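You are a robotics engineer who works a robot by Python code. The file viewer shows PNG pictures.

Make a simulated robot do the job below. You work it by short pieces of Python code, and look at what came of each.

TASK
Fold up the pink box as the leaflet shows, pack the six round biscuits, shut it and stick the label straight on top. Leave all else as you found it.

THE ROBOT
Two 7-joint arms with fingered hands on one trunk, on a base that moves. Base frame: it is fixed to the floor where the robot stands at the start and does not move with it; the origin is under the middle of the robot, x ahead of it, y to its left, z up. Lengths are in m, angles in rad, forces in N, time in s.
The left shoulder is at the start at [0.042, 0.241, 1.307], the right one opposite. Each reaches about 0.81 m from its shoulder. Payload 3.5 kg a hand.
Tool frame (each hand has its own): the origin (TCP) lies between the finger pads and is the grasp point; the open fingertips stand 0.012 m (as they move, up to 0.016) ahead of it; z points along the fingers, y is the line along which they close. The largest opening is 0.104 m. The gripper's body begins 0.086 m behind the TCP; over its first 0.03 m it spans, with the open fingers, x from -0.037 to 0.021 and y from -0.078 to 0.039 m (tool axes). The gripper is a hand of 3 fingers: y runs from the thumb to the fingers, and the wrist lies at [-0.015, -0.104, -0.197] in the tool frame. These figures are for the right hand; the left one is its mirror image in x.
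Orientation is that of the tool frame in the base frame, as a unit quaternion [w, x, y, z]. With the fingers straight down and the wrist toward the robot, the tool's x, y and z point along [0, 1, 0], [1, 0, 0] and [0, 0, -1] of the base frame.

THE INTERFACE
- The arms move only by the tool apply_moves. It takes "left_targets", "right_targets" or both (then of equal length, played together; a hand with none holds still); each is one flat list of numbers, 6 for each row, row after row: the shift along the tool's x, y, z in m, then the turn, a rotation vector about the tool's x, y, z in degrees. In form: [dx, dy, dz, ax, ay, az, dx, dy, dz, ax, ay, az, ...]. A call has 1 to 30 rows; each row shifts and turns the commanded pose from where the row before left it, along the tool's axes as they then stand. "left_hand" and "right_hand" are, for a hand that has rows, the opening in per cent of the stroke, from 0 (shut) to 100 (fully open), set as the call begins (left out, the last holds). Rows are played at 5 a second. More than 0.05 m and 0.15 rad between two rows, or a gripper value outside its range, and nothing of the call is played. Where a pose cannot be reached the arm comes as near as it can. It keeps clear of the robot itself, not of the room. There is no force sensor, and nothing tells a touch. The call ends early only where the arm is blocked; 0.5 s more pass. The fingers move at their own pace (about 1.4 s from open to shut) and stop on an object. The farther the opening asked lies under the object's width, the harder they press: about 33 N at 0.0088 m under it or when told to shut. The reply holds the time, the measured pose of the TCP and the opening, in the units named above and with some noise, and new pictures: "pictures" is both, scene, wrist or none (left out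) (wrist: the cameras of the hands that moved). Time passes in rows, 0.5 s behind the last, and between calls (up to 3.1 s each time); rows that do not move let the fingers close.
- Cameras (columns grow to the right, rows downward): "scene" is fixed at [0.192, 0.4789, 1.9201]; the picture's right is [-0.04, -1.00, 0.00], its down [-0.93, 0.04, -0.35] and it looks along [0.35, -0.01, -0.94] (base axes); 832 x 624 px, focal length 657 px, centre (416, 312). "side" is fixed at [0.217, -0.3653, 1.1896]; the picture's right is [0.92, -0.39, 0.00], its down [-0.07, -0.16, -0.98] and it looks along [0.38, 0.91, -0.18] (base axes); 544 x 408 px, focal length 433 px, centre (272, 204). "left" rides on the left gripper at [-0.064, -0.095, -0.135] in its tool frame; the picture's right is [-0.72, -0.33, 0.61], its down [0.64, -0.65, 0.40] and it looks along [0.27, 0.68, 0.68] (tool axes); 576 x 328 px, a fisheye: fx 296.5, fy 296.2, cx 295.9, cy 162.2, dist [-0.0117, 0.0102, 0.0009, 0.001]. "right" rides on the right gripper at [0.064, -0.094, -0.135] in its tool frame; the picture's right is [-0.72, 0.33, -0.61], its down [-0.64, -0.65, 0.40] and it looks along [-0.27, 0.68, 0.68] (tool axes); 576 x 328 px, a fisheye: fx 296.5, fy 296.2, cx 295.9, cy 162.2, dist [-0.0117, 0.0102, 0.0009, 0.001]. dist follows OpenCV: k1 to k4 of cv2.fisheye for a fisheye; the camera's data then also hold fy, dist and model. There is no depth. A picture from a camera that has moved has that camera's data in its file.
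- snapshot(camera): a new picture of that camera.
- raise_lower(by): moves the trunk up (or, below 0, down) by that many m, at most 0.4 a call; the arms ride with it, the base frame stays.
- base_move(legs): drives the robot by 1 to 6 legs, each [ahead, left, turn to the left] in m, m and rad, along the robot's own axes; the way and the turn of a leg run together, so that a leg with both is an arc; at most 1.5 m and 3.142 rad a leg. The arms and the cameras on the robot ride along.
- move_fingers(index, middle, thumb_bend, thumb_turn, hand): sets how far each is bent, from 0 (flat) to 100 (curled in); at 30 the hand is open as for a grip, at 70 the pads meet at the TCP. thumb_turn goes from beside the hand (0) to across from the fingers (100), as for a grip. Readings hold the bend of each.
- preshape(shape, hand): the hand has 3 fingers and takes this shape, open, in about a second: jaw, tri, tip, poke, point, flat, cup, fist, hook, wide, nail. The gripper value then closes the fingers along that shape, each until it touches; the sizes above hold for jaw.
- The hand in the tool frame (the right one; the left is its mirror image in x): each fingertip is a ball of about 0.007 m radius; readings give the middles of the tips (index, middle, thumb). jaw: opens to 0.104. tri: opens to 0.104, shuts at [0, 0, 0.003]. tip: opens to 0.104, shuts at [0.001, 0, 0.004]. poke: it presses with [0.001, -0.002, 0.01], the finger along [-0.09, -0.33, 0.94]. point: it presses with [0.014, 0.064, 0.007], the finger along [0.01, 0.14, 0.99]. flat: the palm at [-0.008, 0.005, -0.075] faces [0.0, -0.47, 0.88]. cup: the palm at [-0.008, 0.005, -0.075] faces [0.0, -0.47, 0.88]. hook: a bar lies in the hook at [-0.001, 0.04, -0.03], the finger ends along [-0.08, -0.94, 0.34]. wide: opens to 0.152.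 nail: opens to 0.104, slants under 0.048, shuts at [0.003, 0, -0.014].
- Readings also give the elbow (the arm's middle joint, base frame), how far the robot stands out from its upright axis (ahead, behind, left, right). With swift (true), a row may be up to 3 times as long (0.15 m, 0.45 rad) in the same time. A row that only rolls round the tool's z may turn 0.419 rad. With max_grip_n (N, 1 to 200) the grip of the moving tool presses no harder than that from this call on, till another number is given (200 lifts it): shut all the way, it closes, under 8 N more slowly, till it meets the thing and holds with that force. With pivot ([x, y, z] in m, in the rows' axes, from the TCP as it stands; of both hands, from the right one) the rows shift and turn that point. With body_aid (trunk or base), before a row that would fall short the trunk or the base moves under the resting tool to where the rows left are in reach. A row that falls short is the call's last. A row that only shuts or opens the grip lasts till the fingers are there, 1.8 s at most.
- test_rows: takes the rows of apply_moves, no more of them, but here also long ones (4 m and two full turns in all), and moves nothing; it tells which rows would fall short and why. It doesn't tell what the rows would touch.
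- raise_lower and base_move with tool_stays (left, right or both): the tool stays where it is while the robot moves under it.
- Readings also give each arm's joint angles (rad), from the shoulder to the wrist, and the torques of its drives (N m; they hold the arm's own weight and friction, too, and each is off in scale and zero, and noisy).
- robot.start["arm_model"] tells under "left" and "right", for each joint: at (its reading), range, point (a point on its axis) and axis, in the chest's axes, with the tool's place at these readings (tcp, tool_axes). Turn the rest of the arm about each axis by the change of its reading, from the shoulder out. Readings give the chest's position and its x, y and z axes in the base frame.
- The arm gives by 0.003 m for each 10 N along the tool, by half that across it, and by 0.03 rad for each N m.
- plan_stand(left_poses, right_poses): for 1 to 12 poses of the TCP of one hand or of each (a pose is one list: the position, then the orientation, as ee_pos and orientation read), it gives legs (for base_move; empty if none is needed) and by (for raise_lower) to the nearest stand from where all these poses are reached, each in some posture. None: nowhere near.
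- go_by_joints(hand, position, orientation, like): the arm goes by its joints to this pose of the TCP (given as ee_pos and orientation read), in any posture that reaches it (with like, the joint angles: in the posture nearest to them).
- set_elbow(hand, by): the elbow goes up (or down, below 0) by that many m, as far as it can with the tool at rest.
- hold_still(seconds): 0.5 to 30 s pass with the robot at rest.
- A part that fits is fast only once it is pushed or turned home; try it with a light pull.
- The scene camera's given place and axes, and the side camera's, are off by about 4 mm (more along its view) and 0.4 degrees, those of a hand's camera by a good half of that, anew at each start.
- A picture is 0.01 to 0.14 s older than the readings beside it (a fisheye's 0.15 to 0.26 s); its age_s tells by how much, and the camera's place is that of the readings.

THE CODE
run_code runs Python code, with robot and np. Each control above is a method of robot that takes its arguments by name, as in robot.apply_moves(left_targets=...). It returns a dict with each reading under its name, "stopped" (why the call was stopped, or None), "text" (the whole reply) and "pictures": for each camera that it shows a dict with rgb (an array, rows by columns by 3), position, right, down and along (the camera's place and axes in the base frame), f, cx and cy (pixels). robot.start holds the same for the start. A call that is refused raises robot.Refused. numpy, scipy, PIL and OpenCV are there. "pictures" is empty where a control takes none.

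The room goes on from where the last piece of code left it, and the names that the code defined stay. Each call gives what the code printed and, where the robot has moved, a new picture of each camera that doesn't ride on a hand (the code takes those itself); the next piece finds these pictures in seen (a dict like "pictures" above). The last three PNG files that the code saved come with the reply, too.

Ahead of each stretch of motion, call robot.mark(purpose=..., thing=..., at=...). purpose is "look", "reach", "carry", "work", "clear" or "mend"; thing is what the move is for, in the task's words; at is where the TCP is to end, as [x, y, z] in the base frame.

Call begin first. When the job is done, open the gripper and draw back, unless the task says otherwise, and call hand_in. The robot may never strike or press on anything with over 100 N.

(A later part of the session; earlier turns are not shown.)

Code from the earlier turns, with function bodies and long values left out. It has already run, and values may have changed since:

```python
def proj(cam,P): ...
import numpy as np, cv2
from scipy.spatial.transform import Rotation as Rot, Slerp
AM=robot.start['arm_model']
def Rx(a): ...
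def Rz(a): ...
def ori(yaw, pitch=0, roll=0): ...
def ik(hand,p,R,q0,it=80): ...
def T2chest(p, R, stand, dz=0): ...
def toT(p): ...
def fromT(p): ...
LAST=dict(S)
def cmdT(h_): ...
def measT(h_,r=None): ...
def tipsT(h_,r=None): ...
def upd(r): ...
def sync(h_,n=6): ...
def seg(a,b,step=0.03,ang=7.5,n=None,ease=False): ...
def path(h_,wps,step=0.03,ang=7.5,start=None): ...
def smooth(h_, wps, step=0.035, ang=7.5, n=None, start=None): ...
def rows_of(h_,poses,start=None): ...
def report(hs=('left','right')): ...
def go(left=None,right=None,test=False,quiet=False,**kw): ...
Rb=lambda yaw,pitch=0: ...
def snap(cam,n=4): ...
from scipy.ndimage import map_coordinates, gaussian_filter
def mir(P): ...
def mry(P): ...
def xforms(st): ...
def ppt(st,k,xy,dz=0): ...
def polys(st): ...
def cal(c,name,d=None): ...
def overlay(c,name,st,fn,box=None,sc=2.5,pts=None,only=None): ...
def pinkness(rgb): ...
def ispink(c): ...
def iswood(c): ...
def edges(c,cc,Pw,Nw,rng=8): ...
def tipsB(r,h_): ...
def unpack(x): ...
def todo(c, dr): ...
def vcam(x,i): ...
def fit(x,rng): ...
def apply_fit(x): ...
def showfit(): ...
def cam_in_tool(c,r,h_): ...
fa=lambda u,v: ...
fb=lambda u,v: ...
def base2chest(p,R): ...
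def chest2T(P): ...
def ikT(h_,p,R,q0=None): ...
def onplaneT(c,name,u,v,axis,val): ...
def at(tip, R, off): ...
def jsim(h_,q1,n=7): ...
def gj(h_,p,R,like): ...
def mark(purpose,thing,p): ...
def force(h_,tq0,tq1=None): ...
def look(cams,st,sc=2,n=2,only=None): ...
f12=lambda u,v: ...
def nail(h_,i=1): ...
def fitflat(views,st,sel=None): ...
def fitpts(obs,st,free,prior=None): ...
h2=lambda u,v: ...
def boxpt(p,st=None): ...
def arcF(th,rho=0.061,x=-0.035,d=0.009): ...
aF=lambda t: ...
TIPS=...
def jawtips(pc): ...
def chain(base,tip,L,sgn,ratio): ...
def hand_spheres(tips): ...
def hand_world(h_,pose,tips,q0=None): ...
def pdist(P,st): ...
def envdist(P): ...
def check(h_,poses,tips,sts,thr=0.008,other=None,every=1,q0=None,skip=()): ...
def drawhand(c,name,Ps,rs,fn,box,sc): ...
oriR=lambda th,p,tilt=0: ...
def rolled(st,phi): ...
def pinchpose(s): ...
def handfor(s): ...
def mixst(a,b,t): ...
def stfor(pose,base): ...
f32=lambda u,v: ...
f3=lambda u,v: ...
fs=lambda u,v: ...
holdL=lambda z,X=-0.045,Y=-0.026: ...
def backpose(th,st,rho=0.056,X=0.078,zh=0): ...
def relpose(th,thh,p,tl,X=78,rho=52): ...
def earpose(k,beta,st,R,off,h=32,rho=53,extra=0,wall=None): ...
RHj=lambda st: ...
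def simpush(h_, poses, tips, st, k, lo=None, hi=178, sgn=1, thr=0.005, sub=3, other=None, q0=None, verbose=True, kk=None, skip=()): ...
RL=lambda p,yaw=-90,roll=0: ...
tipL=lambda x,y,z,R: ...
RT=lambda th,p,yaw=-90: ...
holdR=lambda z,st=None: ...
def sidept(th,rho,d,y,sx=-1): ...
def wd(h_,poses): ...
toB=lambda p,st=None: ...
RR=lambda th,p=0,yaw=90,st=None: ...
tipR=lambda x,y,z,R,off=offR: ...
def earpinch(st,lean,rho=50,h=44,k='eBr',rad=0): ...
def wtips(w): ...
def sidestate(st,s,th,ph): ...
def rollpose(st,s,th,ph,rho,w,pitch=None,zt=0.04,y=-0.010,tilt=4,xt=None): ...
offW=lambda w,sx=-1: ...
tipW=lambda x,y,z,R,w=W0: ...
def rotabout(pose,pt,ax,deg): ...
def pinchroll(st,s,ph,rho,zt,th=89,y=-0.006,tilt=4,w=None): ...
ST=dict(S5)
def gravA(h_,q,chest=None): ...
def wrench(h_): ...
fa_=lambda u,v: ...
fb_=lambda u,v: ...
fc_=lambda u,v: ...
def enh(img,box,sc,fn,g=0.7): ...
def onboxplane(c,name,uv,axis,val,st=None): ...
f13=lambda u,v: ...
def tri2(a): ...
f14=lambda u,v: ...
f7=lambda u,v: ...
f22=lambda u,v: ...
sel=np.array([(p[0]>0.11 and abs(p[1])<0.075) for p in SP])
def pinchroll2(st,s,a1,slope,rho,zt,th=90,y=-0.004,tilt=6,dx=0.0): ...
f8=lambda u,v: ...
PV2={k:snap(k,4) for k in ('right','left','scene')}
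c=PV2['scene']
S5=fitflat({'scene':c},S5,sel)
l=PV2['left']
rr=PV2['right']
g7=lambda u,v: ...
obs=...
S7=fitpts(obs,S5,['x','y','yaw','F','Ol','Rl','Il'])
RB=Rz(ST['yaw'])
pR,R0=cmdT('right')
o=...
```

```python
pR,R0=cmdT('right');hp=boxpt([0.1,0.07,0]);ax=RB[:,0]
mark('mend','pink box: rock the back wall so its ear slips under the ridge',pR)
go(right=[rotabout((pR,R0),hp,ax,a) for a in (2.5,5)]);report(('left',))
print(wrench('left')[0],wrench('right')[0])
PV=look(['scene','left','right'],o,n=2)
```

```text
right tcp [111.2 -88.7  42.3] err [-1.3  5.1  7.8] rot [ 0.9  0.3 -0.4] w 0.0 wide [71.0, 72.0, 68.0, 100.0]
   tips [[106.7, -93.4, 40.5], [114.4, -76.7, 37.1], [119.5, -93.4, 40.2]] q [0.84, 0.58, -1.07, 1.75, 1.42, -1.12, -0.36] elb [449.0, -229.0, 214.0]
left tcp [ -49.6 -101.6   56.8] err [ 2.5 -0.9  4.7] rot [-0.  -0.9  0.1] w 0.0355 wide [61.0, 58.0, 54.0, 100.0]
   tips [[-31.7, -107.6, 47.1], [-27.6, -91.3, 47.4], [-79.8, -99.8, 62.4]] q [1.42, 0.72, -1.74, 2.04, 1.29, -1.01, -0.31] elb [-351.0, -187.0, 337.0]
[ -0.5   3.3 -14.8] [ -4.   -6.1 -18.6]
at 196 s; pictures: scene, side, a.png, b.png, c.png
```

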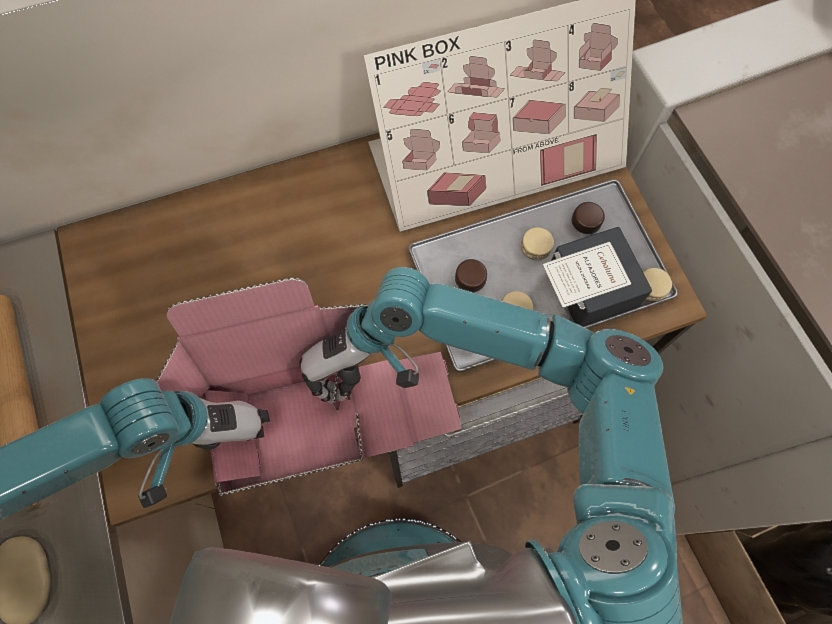

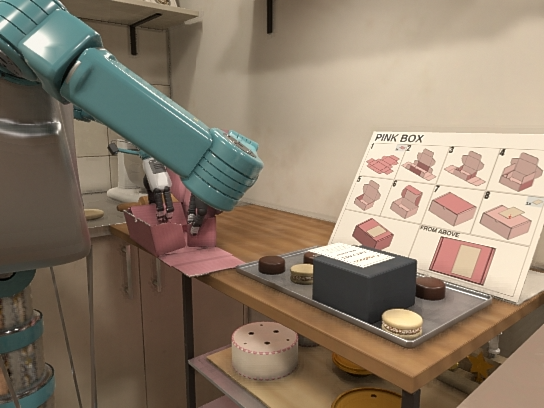

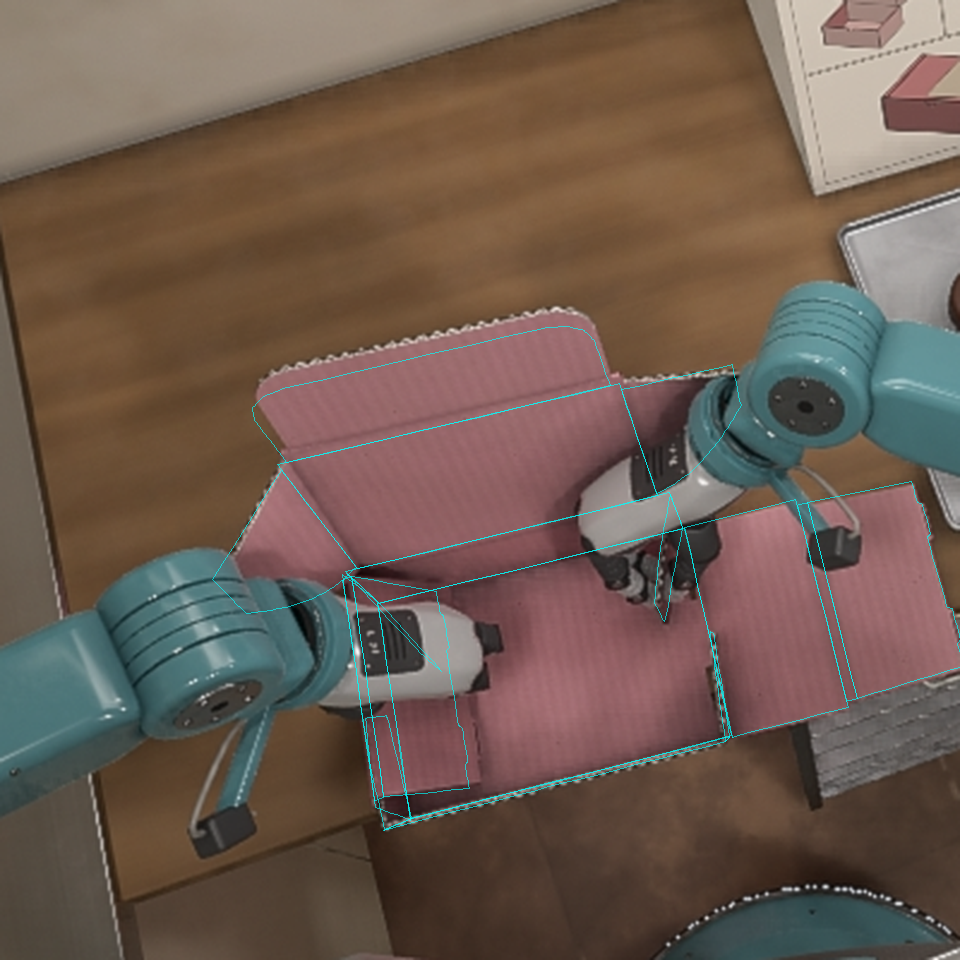

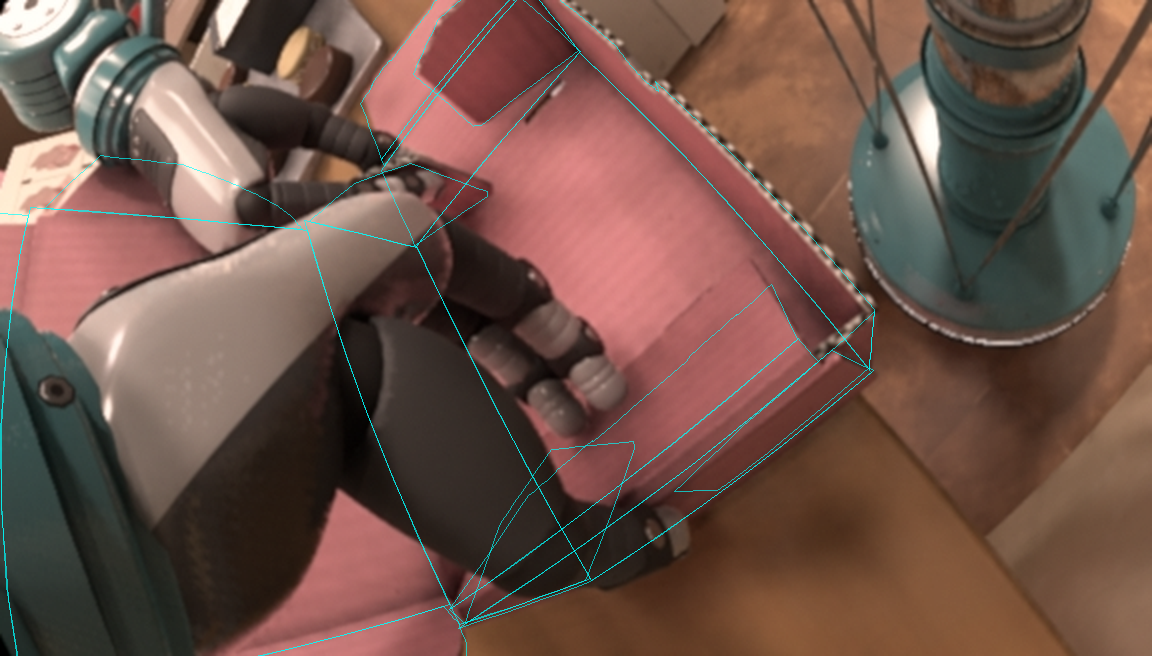

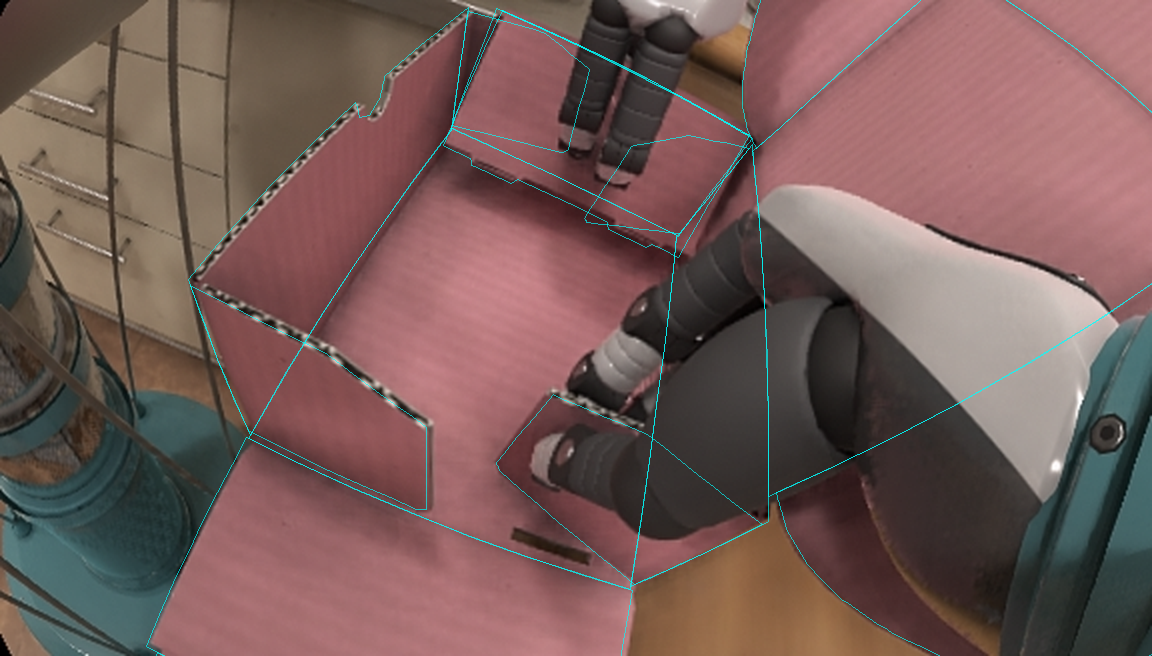

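```python
def measB(c,st=None):
    # crease line of the back wall in the scene picture -> apparent Y
    st=st or ST;g=c['rgb'].astype(float).sum(2);out=[]
    for z,y0 in ((0.0727,0.075),(0.001,0.069)):
        ys=np.arange(-0.010,0.0121,0.0005)+y0;pr=[]
        for y in ys:
            uv=proj(cal(c,'scene'),fromT(np.array([boxpt([x,y,z],st) for x in np.linspace(-0.035,0.02,25)])))
            pr.append(map_coordinates(g,[uv[:,1],uv[:,0]],order=1).mean())
        pr=np.array(pr);d2=gaussian_filter(pr,2,order=2);out.append(ys[np.argmax(d2[3:-3])+3])
    return round(90-np.degrees(np.arcsin((out[0]-out[1])/0.072)),1),np.round(out,4)
print(measB(snap('scene',4)))
pR,R0=cmdT('right')
go(right=[rotabout((pR,R0),hp,ax,a) for a in (-4.5,-9)]);report(('left',))
print(wrench('left')[0],wrench('right')[0])
PV2={k:snap(k,4) for k in ('right','left','scene')}
print(measB(PV2['scene']))
enh(PV2['scene']['rgb'],(180,350,330,430),8,'a.png',1.3);enh(PV2['right']['rgb'],(220,0,400,140),7,'b.png',0.7);enh(PV2['left']['rgb'],(360,120,450,200),12,'c.png',0.9)
```

```text
(np.float64(89.2), array([0.0695, 0.0685]))
right tcp [113.3 -86.7  46.2] err [0.3 1.1 4.3] rot [ 1.   0.2 -0.4] w 0.0 wide [71.0, 72.0, 68.0, 100.0]
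   tips [[108.8, -91.7, 45.2], [116.4, -75.7, 39.2], [121.6, -91.7, 44.7]] q [0.87, 0.53, -1.05, 1.59, 1.57, -1.21, -0.4] elb [437.0, -219.0, 216.0]
left tcp [ -49.6 -101.6   56.9] err [ 2.4 -0.8  4.8] rot [-0.  -0.9  0.1] w 0.0353 wide [61.0, 58.0, 54.0, 100.0]
   tips [[-31.8, -107.5, 47.2], [-27.7, -91.3, 47.5], [-79.0, -101.1, 62.4]] q [1.42, 0.72, -1.73, 2.04, 1.29, -1.01, -0.31] elb [-351.0, -187.0, 337.0]
[ -0.8   3.3 -15.1] [-1.5 -3.2 -9.8]
(np.float64(86.0), array([0.0735, 0.0685]))
at 197 s; pictures: scene, side, a.png, b.png, c.png
```

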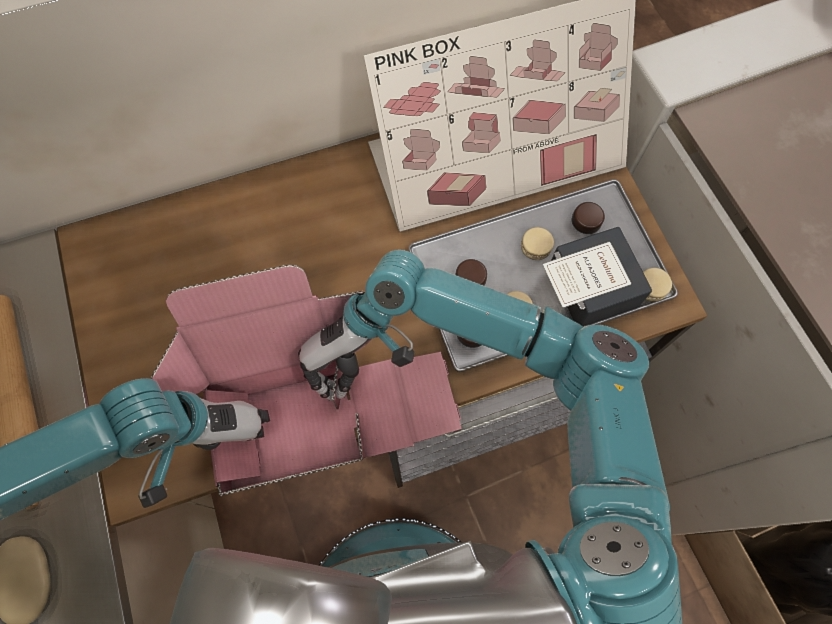

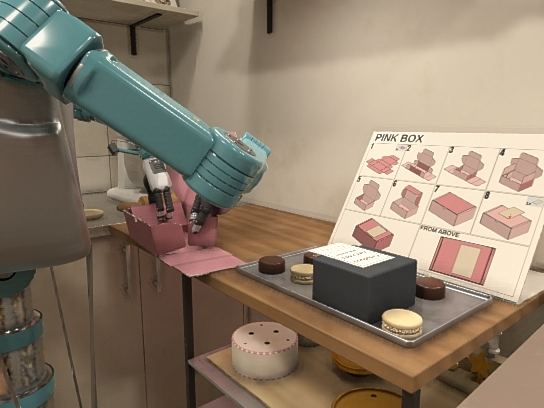

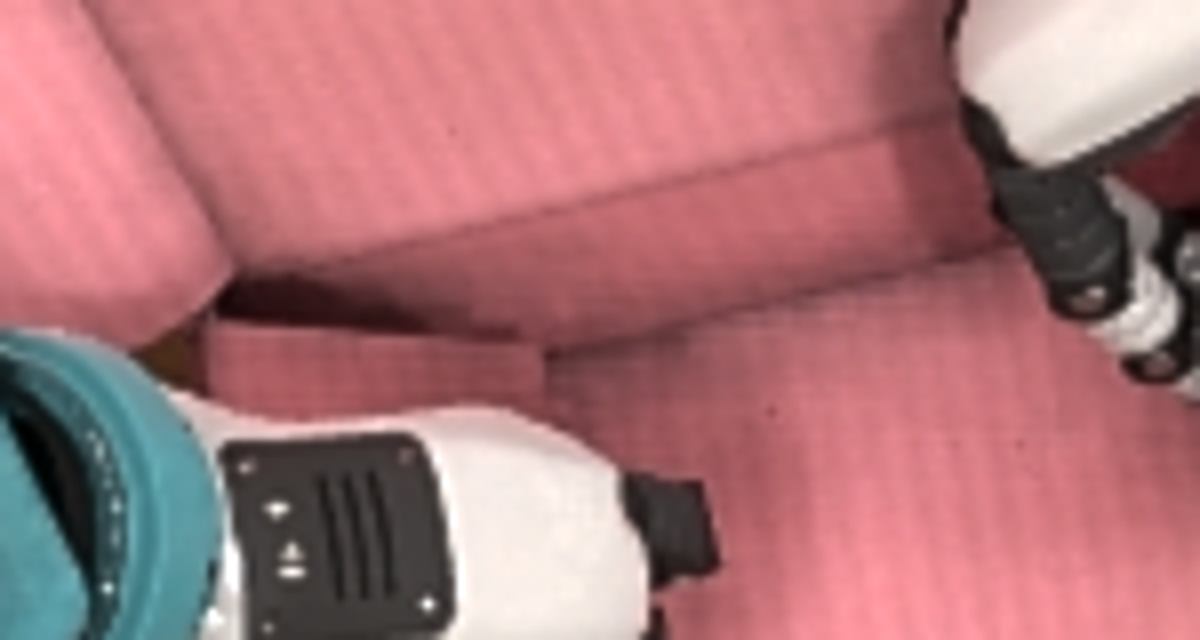

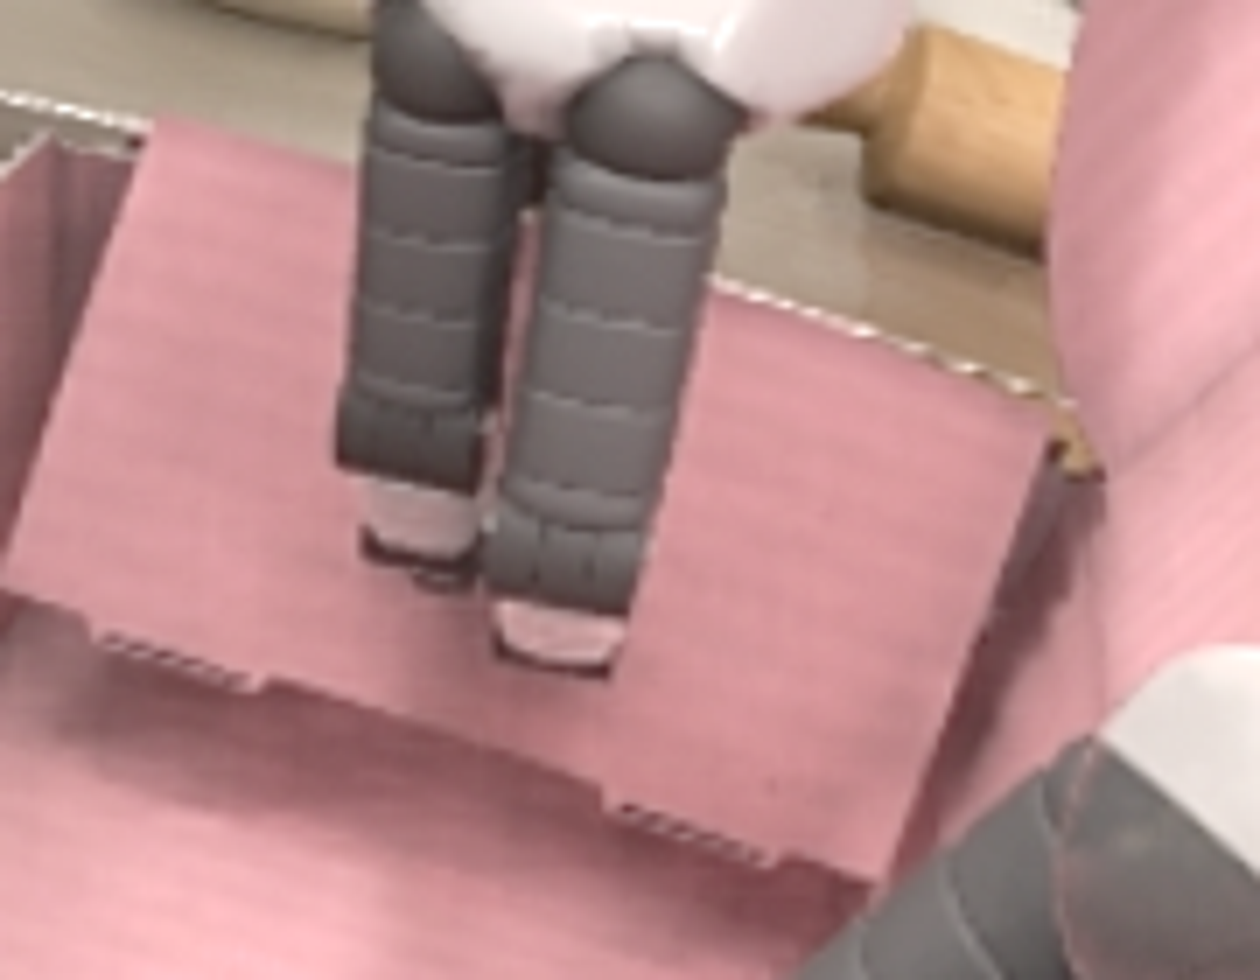

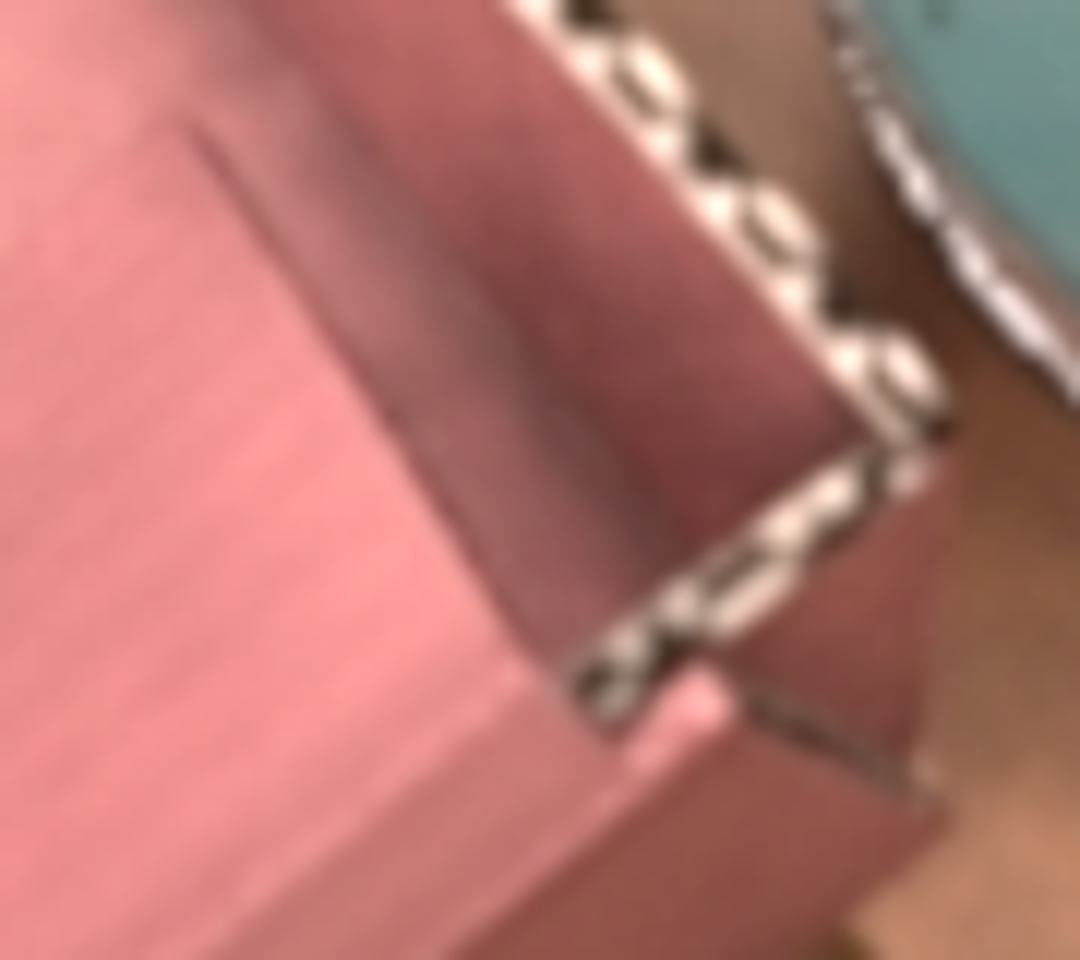

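```python
import inspect
import types
names=[k for k,v in globals().items() if isinstance(v,types.FunctionType) and v.__module__ in('__main__',None,'builtins') or isinstance(v,types.FunctionType) and v.__globals__ is globals()]
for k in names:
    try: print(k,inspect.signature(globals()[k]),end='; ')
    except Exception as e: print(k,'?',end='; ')
print()
print(ST)
report()
print(wrench('left')[0],wrench('right')[0])
PV=look(['scene','left','right'],ST)
```

```text
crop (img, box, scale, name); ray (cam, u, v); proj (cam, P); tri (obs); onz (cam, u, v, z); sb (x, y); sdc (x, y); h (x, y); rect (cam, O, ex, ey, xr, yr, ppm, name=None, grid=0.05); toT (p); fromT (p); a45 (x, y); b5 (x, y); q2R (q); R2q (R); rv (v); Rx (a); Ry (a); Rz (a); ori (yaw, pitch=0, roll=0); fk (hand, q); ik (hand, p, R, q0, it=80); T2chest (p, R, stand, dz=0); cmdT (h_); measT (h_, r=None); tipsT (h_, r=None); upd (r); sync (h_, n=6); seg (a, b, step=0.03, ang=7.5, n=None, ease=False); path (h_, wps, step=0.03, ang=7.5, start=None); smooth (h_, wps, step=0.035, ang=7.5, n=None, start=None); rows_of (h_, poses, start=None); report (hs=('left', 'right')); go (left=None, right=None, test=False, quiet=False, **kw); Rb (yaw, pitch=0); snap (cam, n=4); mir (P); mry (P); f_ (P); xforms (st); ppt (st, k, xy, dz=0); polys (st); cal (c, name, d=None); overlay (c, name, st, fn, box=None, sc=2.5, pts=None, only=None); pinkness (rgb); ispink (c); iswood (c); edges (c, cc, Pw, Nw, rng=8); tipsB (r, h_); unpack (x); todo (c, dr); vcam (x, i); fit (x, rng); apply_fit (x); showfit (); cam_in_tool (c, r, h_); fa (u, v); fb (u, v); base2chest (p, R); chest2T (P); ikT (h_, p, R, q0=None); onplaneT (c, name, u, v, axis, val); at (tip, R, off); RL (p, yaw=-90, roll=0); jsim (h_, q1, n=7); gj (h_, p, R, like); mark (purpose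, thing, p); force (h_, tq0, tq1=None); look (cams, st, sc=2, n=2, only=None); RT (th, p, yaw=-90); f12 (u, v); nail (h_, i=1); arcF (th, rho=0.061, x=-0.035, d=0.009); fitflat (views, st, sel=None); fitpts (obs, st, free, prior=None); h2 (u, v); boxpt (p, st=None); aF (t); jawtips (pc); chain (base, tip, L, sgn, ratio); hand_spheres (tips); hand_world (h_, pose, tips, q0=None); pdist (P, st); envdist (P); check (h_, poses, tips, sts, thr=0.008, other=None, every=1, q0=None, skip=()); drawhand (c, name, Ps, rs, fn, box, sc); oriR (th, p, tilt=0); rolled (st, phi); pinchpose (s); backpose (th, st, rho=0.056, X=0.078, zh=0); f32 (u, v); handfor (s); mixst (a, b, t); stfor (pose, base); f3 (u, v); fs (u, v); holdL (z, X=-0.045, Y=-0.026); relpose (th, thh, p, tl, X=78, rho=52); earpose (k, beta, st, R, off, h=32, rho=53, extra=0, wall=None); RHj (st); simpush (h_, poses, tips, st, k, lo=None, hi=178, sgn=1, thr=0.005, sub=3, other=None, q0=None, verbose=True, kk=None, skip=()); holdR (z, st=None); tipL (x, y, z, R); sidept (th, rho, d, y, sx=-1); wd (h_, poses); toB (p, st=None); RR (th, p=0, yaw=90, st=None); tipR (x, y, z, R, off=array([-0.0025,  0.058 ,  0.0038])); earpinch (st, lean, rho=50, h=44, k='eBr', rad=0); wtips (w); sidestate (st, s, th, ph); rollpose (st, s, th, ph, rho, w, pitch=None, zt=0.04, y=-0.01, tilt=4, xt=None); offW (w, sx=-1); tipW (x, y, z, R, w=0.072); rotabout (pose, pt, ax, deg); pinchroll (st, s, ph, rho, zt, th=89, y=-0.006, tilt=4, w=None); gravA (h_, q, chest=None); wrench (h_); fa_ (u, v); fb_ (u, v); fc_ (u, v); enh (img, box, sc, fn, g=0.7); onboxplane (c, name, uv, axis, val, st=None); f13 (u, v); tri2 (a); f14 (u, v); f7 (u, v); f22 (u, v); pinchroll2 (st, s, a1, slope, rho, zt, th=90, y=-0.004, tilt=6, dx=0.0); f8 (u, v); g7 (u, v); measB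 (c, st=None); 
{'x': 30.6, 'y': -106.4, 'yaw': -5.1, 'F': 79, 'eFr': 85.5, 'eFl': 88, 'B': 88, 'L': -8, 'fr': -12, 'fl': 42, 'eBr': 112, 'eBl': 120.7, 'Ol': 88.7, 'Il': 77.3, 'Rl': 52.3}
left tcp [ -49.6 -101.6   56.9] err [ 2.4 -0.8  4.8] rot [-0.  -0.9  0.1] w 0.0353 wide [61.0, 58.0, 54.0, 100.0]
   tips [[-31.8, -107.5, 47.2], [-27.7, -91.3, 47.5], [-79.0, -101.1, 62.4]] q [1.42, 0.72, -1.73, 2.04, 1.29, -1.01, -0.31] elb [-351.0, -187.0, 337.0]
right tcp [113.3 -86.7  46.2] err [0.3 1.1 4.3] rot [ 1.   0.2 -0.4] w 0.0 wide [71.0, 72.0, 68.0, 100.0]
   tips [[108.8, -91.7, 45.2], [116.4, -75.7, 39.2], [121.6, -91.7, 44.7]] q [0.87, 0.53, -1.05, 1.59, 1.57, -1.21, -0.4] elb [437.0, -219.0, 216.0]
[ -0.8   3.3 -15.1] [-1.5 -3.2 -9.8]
at 197 s; pictures: a.png, b.png, c.png
```

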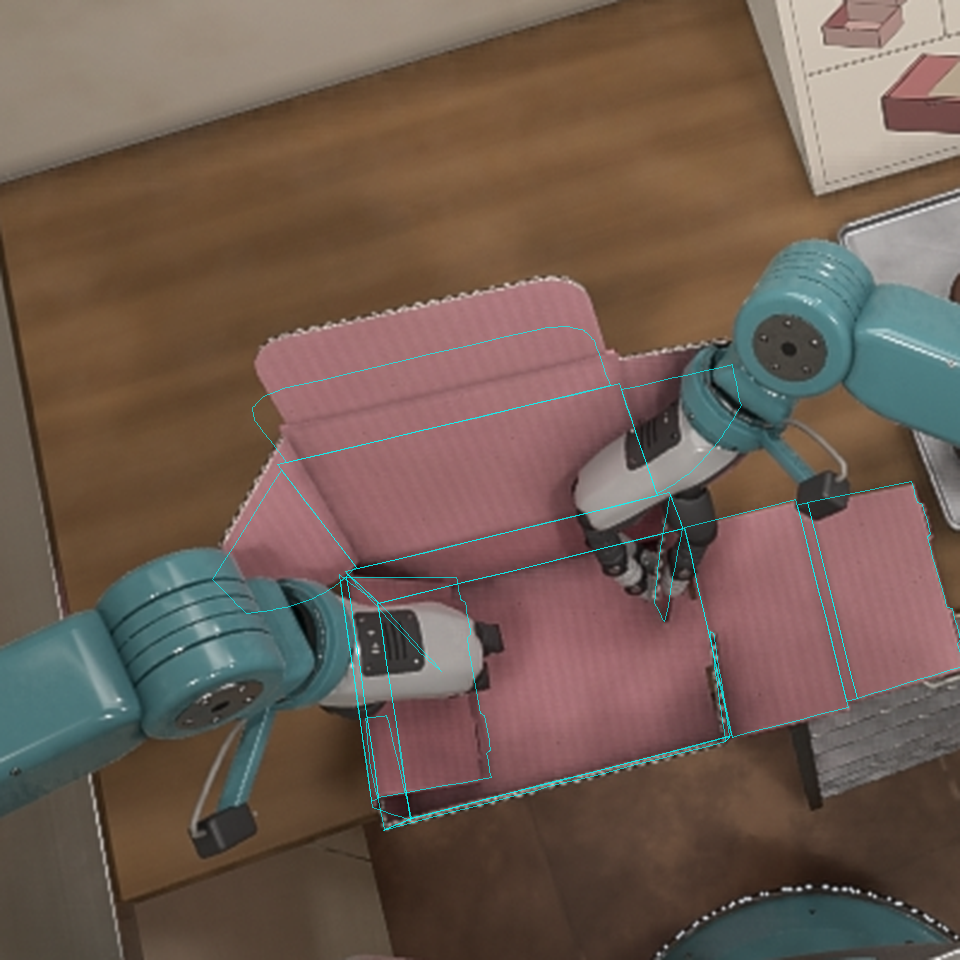

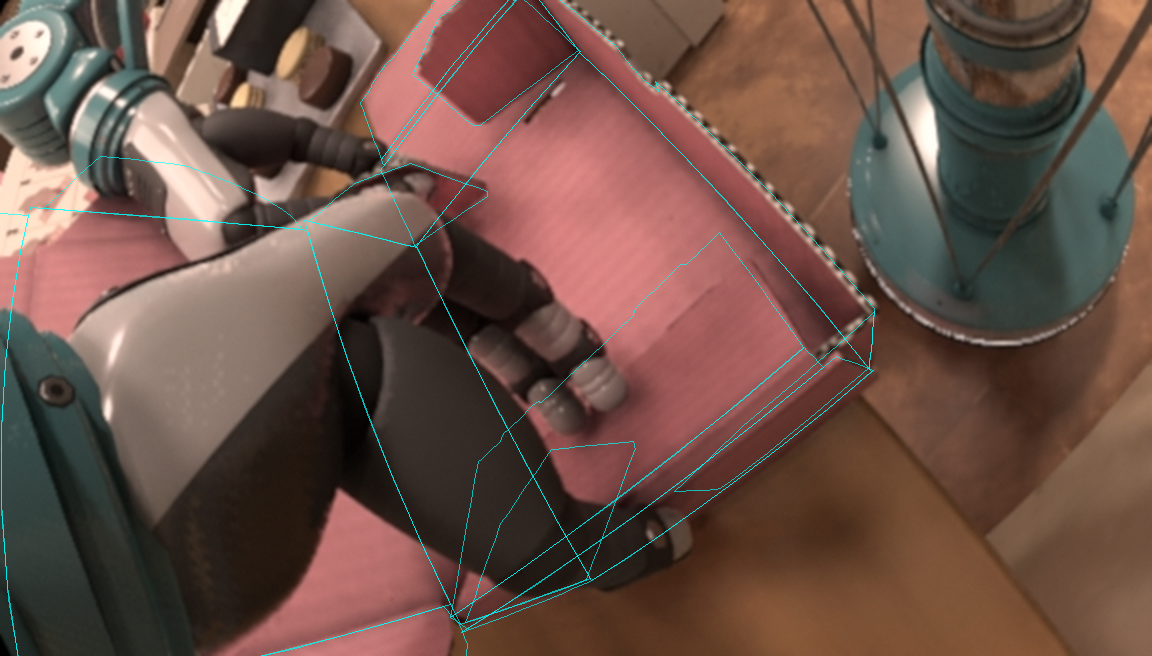

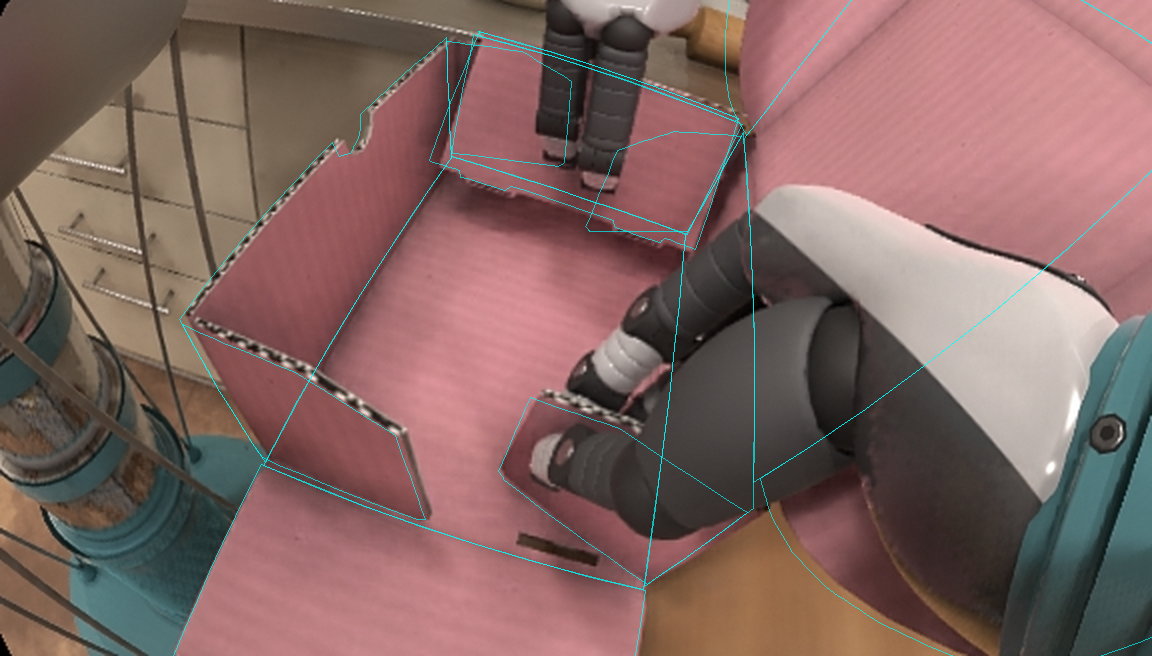

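```python
cl=snap('left',8);cr=snap('right',8);cs=snap('side',6)
enh(cl['rgb'],(350,120,460,240),8,'a.png',0.8)
enh(cr['rgb'],(195,0,395,140),5,'b.png',0.8)
enh(cs['rgb'],(0,0,544,408),2,'c.png',0.9)
print(LAST.keys())
```

```text
dict_keys(['stopped', 'text', 'clock', 'left_ee_pos', 'left_orientation', 'left_grip_width', 'left_shape', 'left_bend', 'left_fingertips', 'left_joint angles', 'left_joint torques', 'left_elbow', 'right_ee_pos', 'right_orientation', 'right_grip_width', 'right_shape', 'right_bend', 'right_fingertips', 'right_joint angles', 'right_joint torques', 'right_elbow', 'trunk travel left (down, up)', 'robot x, y, heading', 'stands out', 'chest position', 'chest axes', 'pictures', 'arm_model', "left joints allow a turn about the tool's z of", "right joints allow a turn about the tool's z of"])
at 197 s; pictures: a.png, b.png, c.png
```

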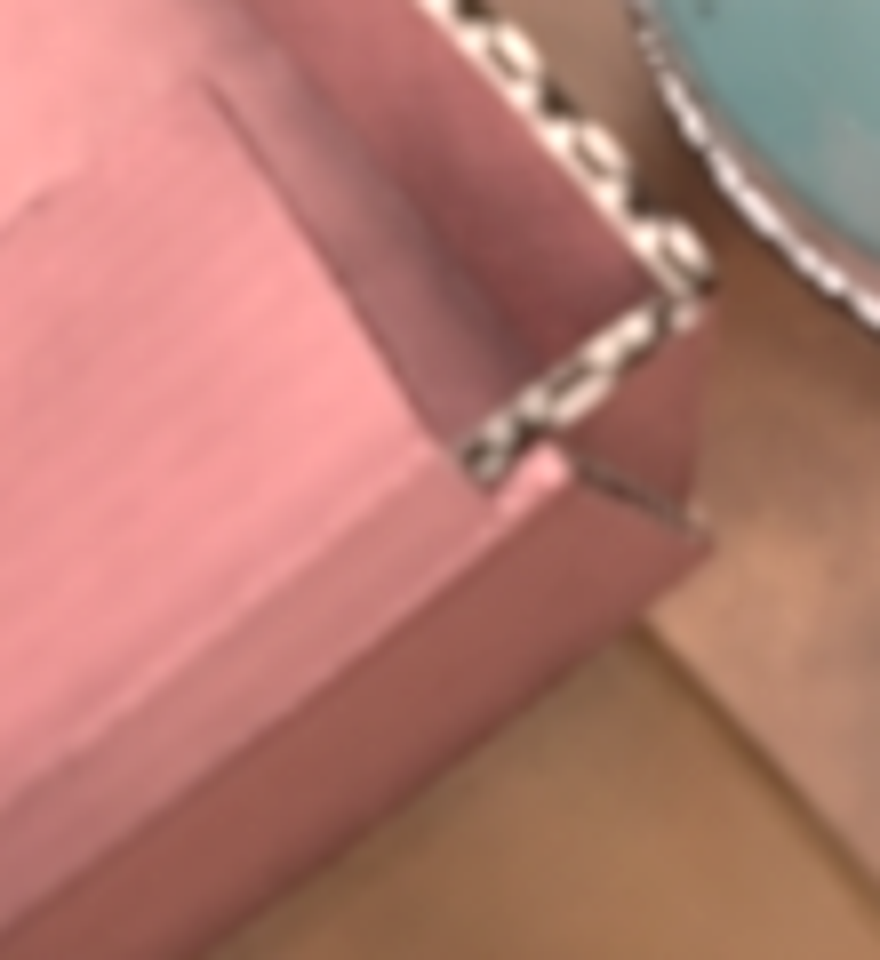

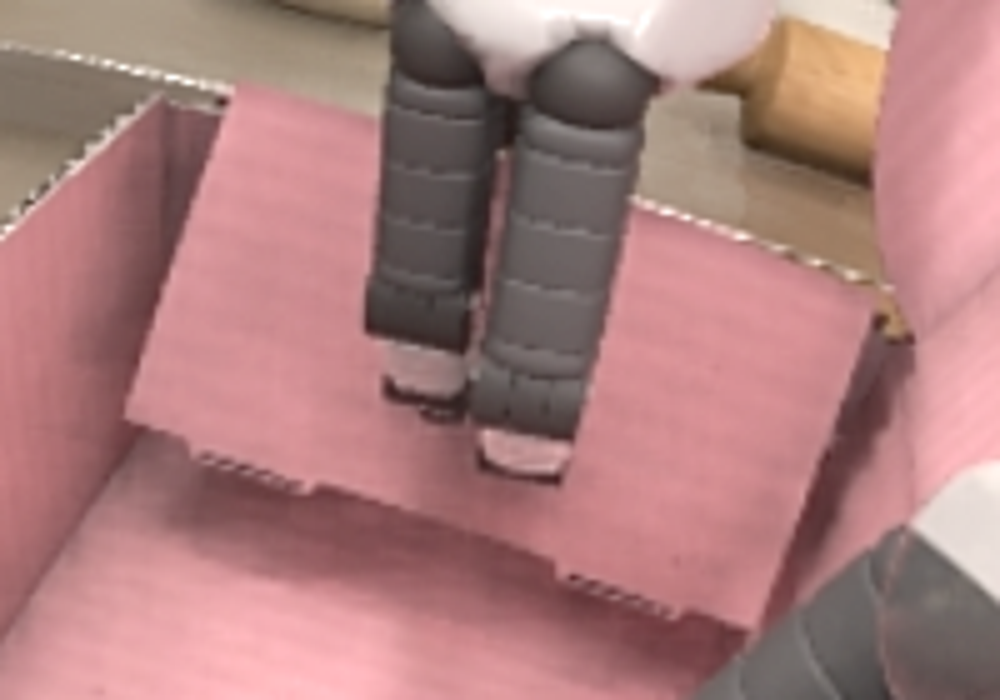

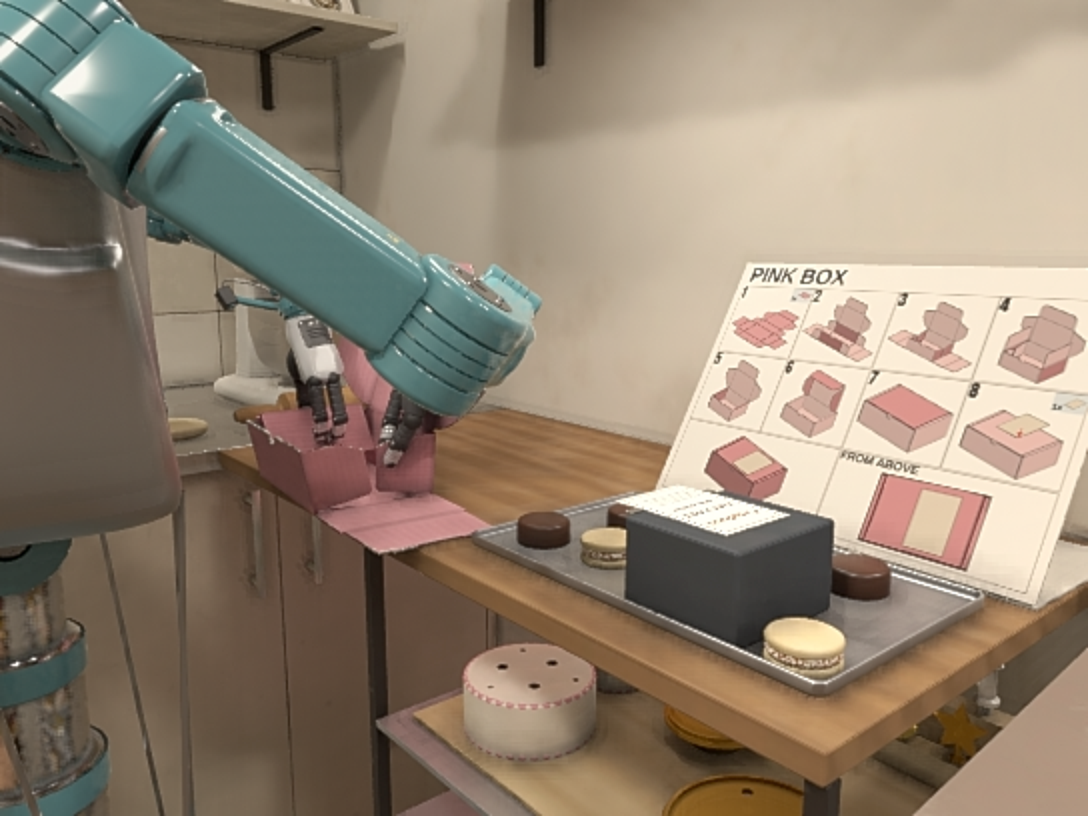

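```python
for w in (0.152,0.14,0.104,0.05,0.0): print(w,np.round(wtips(w),4).tolist())
print(np.round(np.array(AM['right']['range']),2).tolist())
print(LAST['text'][:1500])
```

```text
0.152 [[0.006, 0.0815, -0.0029], [-0.011, 0.0815, -0.0007], [0.0, -0.0825, -0.0039]]
0.14 [[0.006, 0.0757, -0.0011], [-0.011, 0.0757, 0.0009], [0.0, -0.0767, -0.0021]]
0.104 [[0.006, 0.058, 0.003], [-0.011, 0.058, 0.0045], [0.0, -0.059, 0.002]]
0.05 [[0.006, 0.0315, 0.0055], [-0.011, 0.0315, 0.0062], [0.0, -0.0325, 0.0045]]
0.0 [[0.006, 0.007, 0.004], [-0.011, 0.007, 0.004], [0.0, -0.008, 0.003]]
[[-1.15, 2.97], [-0.4, 2.57], [-2.57, 2.57], [0.03, 2.51], [-2.86, 2.86], [-2.01, 2.01], [-3.0, 3.0]]
clock: 196.7
left_ee_pos: [0.3723, 0.7477, 0.9691]
left_orientation: [-0.152, 0.982, 0.109, 0.037]
left_grip_width: 0.0353
left_shape: wide
left_bend: [61.0, 58.0, 54.0, 100.0]
left_fingertips: [[-0.0054, 0.0202, 0.0034], [0.0111, 0.0232, 0.004], [-0.0014, -0.0297, 0.0031]]
left_joint angles: [1.417, 0.716, -1.733, 2.039, 1.29, -1.012, -0.312]
left_joint torques: [7.44, 1.13, 1.92, -0.99, -0.75, -0.36, -0.18]
left_elbow: [0.2042, 1.0116, 1.2496]
right_ee_pos: [0.4332, 0.5958, 0.9584]
right_orientation: [-0.207, -0.019, 0.978, -0.001]
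right_grip_width: 0.0
right_shape: wide
right_bend: [71.0, 72.0, 68.0, 100.0]
right_fingertips: [[0.005, 0.0031, 0.0033], [-0.0133, -0.0003, 0.0018], [0.0019, -0.0093, 0.0024]]
right_joint angles: [0.869, 0.527, -1.052, 1.593, 1.567, -1.211, -0.405]
right_joint torques: [7.91, 0.29, 1.37, 1.65, 0.03, -0.47, -0.09]
right_elbow: [0.3988, 0.2482, 1.1284]
right joints allow a turn about the tool's z of: [3.665, -1.396]
trunk travel left (down, up): [-0.401, 0.353]
robot x, y, heading: [0.0572, 0.5361, 0.292]
stands out: [0.501, 0.24, 0.481, 0.447]
chest position: [0.0732, 0.5388, 1.3083]
chest axes: [[0.9563, 0.2865, -0.059], [-0.287, 0.9579, 0.0001], [0.0566, 0.0168, 0.9983]]
at 197 s; pictures: none, as the robot has not moved
```

```python
RB=Rz(ST['yaw'])
S1=dict(ST,B=80,L=-12,fr=0,eBr=95,eBl=95,Rl=50,Il=92,Ol=89)
XO=np.array([[0.006,0.095,-0.028],[-0.0105,0.094,-0.027],[-0.001,-0.093,-0.028]])
WT=np.array(TIPS['wide'])
Rsp=RB@ori(0,0,66)
offsp=np.array([-0.002,0,-0.013])
Psp=at(boxpt([0.087,0.0,0.040]),Rsp,offsp)
p0,R0=cmdT('right')
print(toB(p0),np.degrees(Rot.from_matrix(RB.T@R0@ori(90,0).T).as_rotvec()))
wps=[(boxpt([0.098,0.020,0.092]),RB@Rx(-14)@ori(86,0)),
     (boxpt([0.135,0.0,0.118]),RB@ori(55,0,12)),
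     (boxpt([0.150,0.0,0.095]),RB@ori(18,0,45)),
     (Psp[0]-Rsp[:,2]*0.04,Rsp)]
PR=smooth('right',wps,step=0.03,ang=7.8);print(len(PR),wd('right',PR))
q=check('right',PR,jawtips(50),S1,thr=0.012,other=('left',cmdT('left'),wtips(0.035)))
PR2=seg(PR[-1],Psp,step=0.015)
print('open');check('right',[PR[-1]]+PR2,XO,S1,thr=0.015,q0=q)
print('wide, walls 90');check('right',[Psp],WT,dict(S1,B=90,F=90),thr=0.015,q0=q)
go(right=PR+PR2,test=True)
```

```text
[0.0804 0.0259 0.0419] [-24.8009   1.8796  -8.8509]
16 [0.419, 0.394, 0.366, 0.339, 0.315, 0.296, 0.295, 0.294, 0.294, 0.294, 0.294, 0.295, 0.298, 0.306, 0.318, 0.334]
0   
1   
2   
3   
4   
5   
6   
7   
8   
9   
10   
11   
12   
13   
14   eBr/index3 11
15  [-0.1, 0.8, -0.6, 2.1, 0.6, -0.3, 1.2] eFr/thumb3 -6, eBr/index3 -1
open
0   fr/index3 13
1   fr/index2 10
2   F/thumb3 9, B/index3 9, eFr/thumb3 9, eBr/index3 9, fr/index2 8
3  [-0.1, 0.6, -0.6, 2.0, 0.5, -0.3, 1.1] F/thumb3 5, B/index3 3, L/index3 12, eFr/thumb3 5, eBr/index3 3, fr/index2 8
wide, walls 90
0  [-0.1, 0.6, -0.6, 2.0, 0.5, -0.3, 1.2] F/thumb2 1, B/index2 -3, L/index2 10, eFr/thumb2 1, eBr/index2 -3, fr/index2 8
every row is in reach
right fingertips at the last pose, as now bent (base frame): [[0.407, 0.602, 0.952], [0.405, 0.593, 0.936], [0.395, 0.598, 0.949]]
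at 197 s; pictures: scene, side
```

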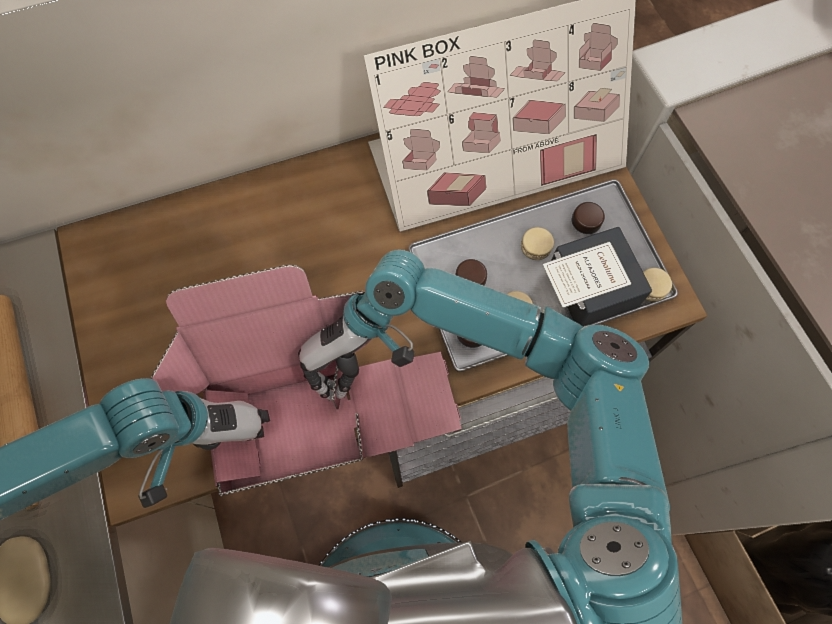

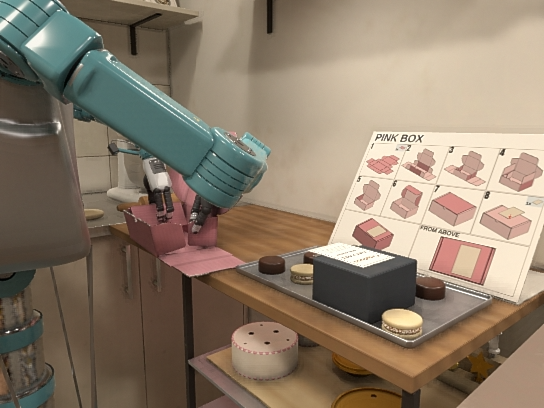

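```python
wps=[(boxpt([0.098,0.018,0.092]),RB@Rx(-14)@ori(86,0)),
     (boxpt([0.145,-0.005,0.118]),RB@ori(52,0,14)),
     (boxpt([0.155,-0.003,0.090]),RB@ori(14,0,48)),
     (Psp[0]-Rsp[:,2]*0.035,Rsp)]
PR=smooth('right',wps,step=0.03,ang=7.8);print(len(PR),wd('right',PR))
tps=np.array([jawtips(50)]*6+[jawtips(70),jawtips(90),jawtips(110),jawtips(130)]+[WT]*(len(PR)-10))
q=check('right',PR,tps,S1,thr=0.015,other=('left',cmdT('left'),wtips(0.035)))
print([ (toB(p)*1000).round().tolist() for p,_ in PR])
```

```text
16 [0.418, 0.392, 0.366, 0.34, 0.315, 0.295, 0.289, 0.288, 0.288, 0.288, 0.289, 0.291, 0.294, 0.302, 0.317, 0.336]
0   
1   
2   
3   
4   
5   
6   
7   
8   
9   
10   fr/middle3 10
11   fr/middle3 7
12   fr/index3 7
13   fr/index3 6
14   fr/index3 4
15  [-0.1, 0.7, -0.6, 2.1, 0.6, -0.3, 1.2] F/thumb3 9, B/index3 8, eFr/thumb3 9, eBr/index3 8, fr/index3 10
[[90.0, 22.0, 75.0], [100.0, 17.0, 94.0], [111.0, 11.0, 103.0], [124.0, 4.0, 110.0], [136.0, -2.0, 115.0], [144.0, -5.0, 118.0], [147.0, -5.0, 118.0], [149.0, -5.0, 116.0], [151.0, -4.0, 113.0], [153.0, -4.0, 108.0], [154.0, -4.0, 103.0], [155.0, -3.0, 97.0], [155.0, -3.0, 90.0], [147.0, -2.0, 80.0], [129.0, -1.0, 66.0], [106.0, 0.0, 51.0]]
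at 197 s; pictures: none, as the robot has not moved
```

```python
wps=[(boxpt([0.098,0.016,0.092]),RB@Rx(-14)@ori(86,0)),
     (boxpt([0.145,-0.012,0.116]),RB@ori(52,0,14)),
     (boxpt([0.155,-0.010,0.086]),RB@ori(14,0,48)),
     (Psp[0]-Rsp[:,2]*0.035,Rsp)]
pa=(p0+RB@np.array([0.005,0.002,0.012]),R0)
PR=seg((p0,R0),pa,n=2)+smooth('right',wps,step=0.03,ang=7.8,start=pa)
mark('mend','front and back wall of the pink box',Psp[0])
go(right=PR[:7],right_hand=34,quiet=True)
go(right=PR[7:],right_hand=100)
r=upd(robot.move_fingers(index=2,middle=2,thumb_bend=2,hand='right'))
report();print(LAST['right_fingertips']);print(wrench('left')[0],wrench('right')[0])
PV=look(['scene','left','right'],S1)
```

```text
right tcp [ 138.  -115.2   49. ] err [ 1.6  0.7 -1.8] rot [ 0.  -0.  -0.1] w 0.152 wide [14.0, 16.0, 0.0, 100.0]
   tips [[157.9, -33.5, 60.8], [161.4, -34.3, 45.0], [144.7, -199.1, 55.0]] q [-0.11, 0.73, -0.58, 2.1, 0.55, -0.27, 1.23] elb [496.0, -442.0, 159.0]
left tcp [ -49.9 -101.2   56.6] err [ 2.1 -0.4  4.5] rot [ 0.1 -0.9  0.1] w 0.0351 wide [60.0, 58.0, 54.0, 100.0]
   tips [[-31.8, -107.9, 47.3], [-28.0, -90.8, 47.3], [-79.3, -100.7, 62.1]] q [1.42, 0.72, -1.73, 2.04, 1.29, -1.02, -0.31] elb [-351.0, -185.0, 336.0]
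right tcp [ 138.5 -115.2   48.9] err [ 2.1  0.6 -1.9] rot [-0.  -0.1 -0. ] w 0.1572 fingers [2.0, 7.0, 2.0, 100.0]
   tips [[162.7, -23.0, 67.5], [162.6, -21.2, 44.2], [148.0, -191.1, 35.0]] q [-0.12, 0.73, -0.58, 2.11, 0.55, -0.27, 1.22] elb [496.0, -444.0, 158.0]
[[0.0105, 0.094, -0.022], [-0.0107, 0.0958, -0.0123], [-0.0193, -0.0747, -0.0091]]
[ -0.6   3.1 -14.1] [-0.   0.7 -0.5]
at 203 s; pictures: scene, side, a.png, b.png, c.png
```

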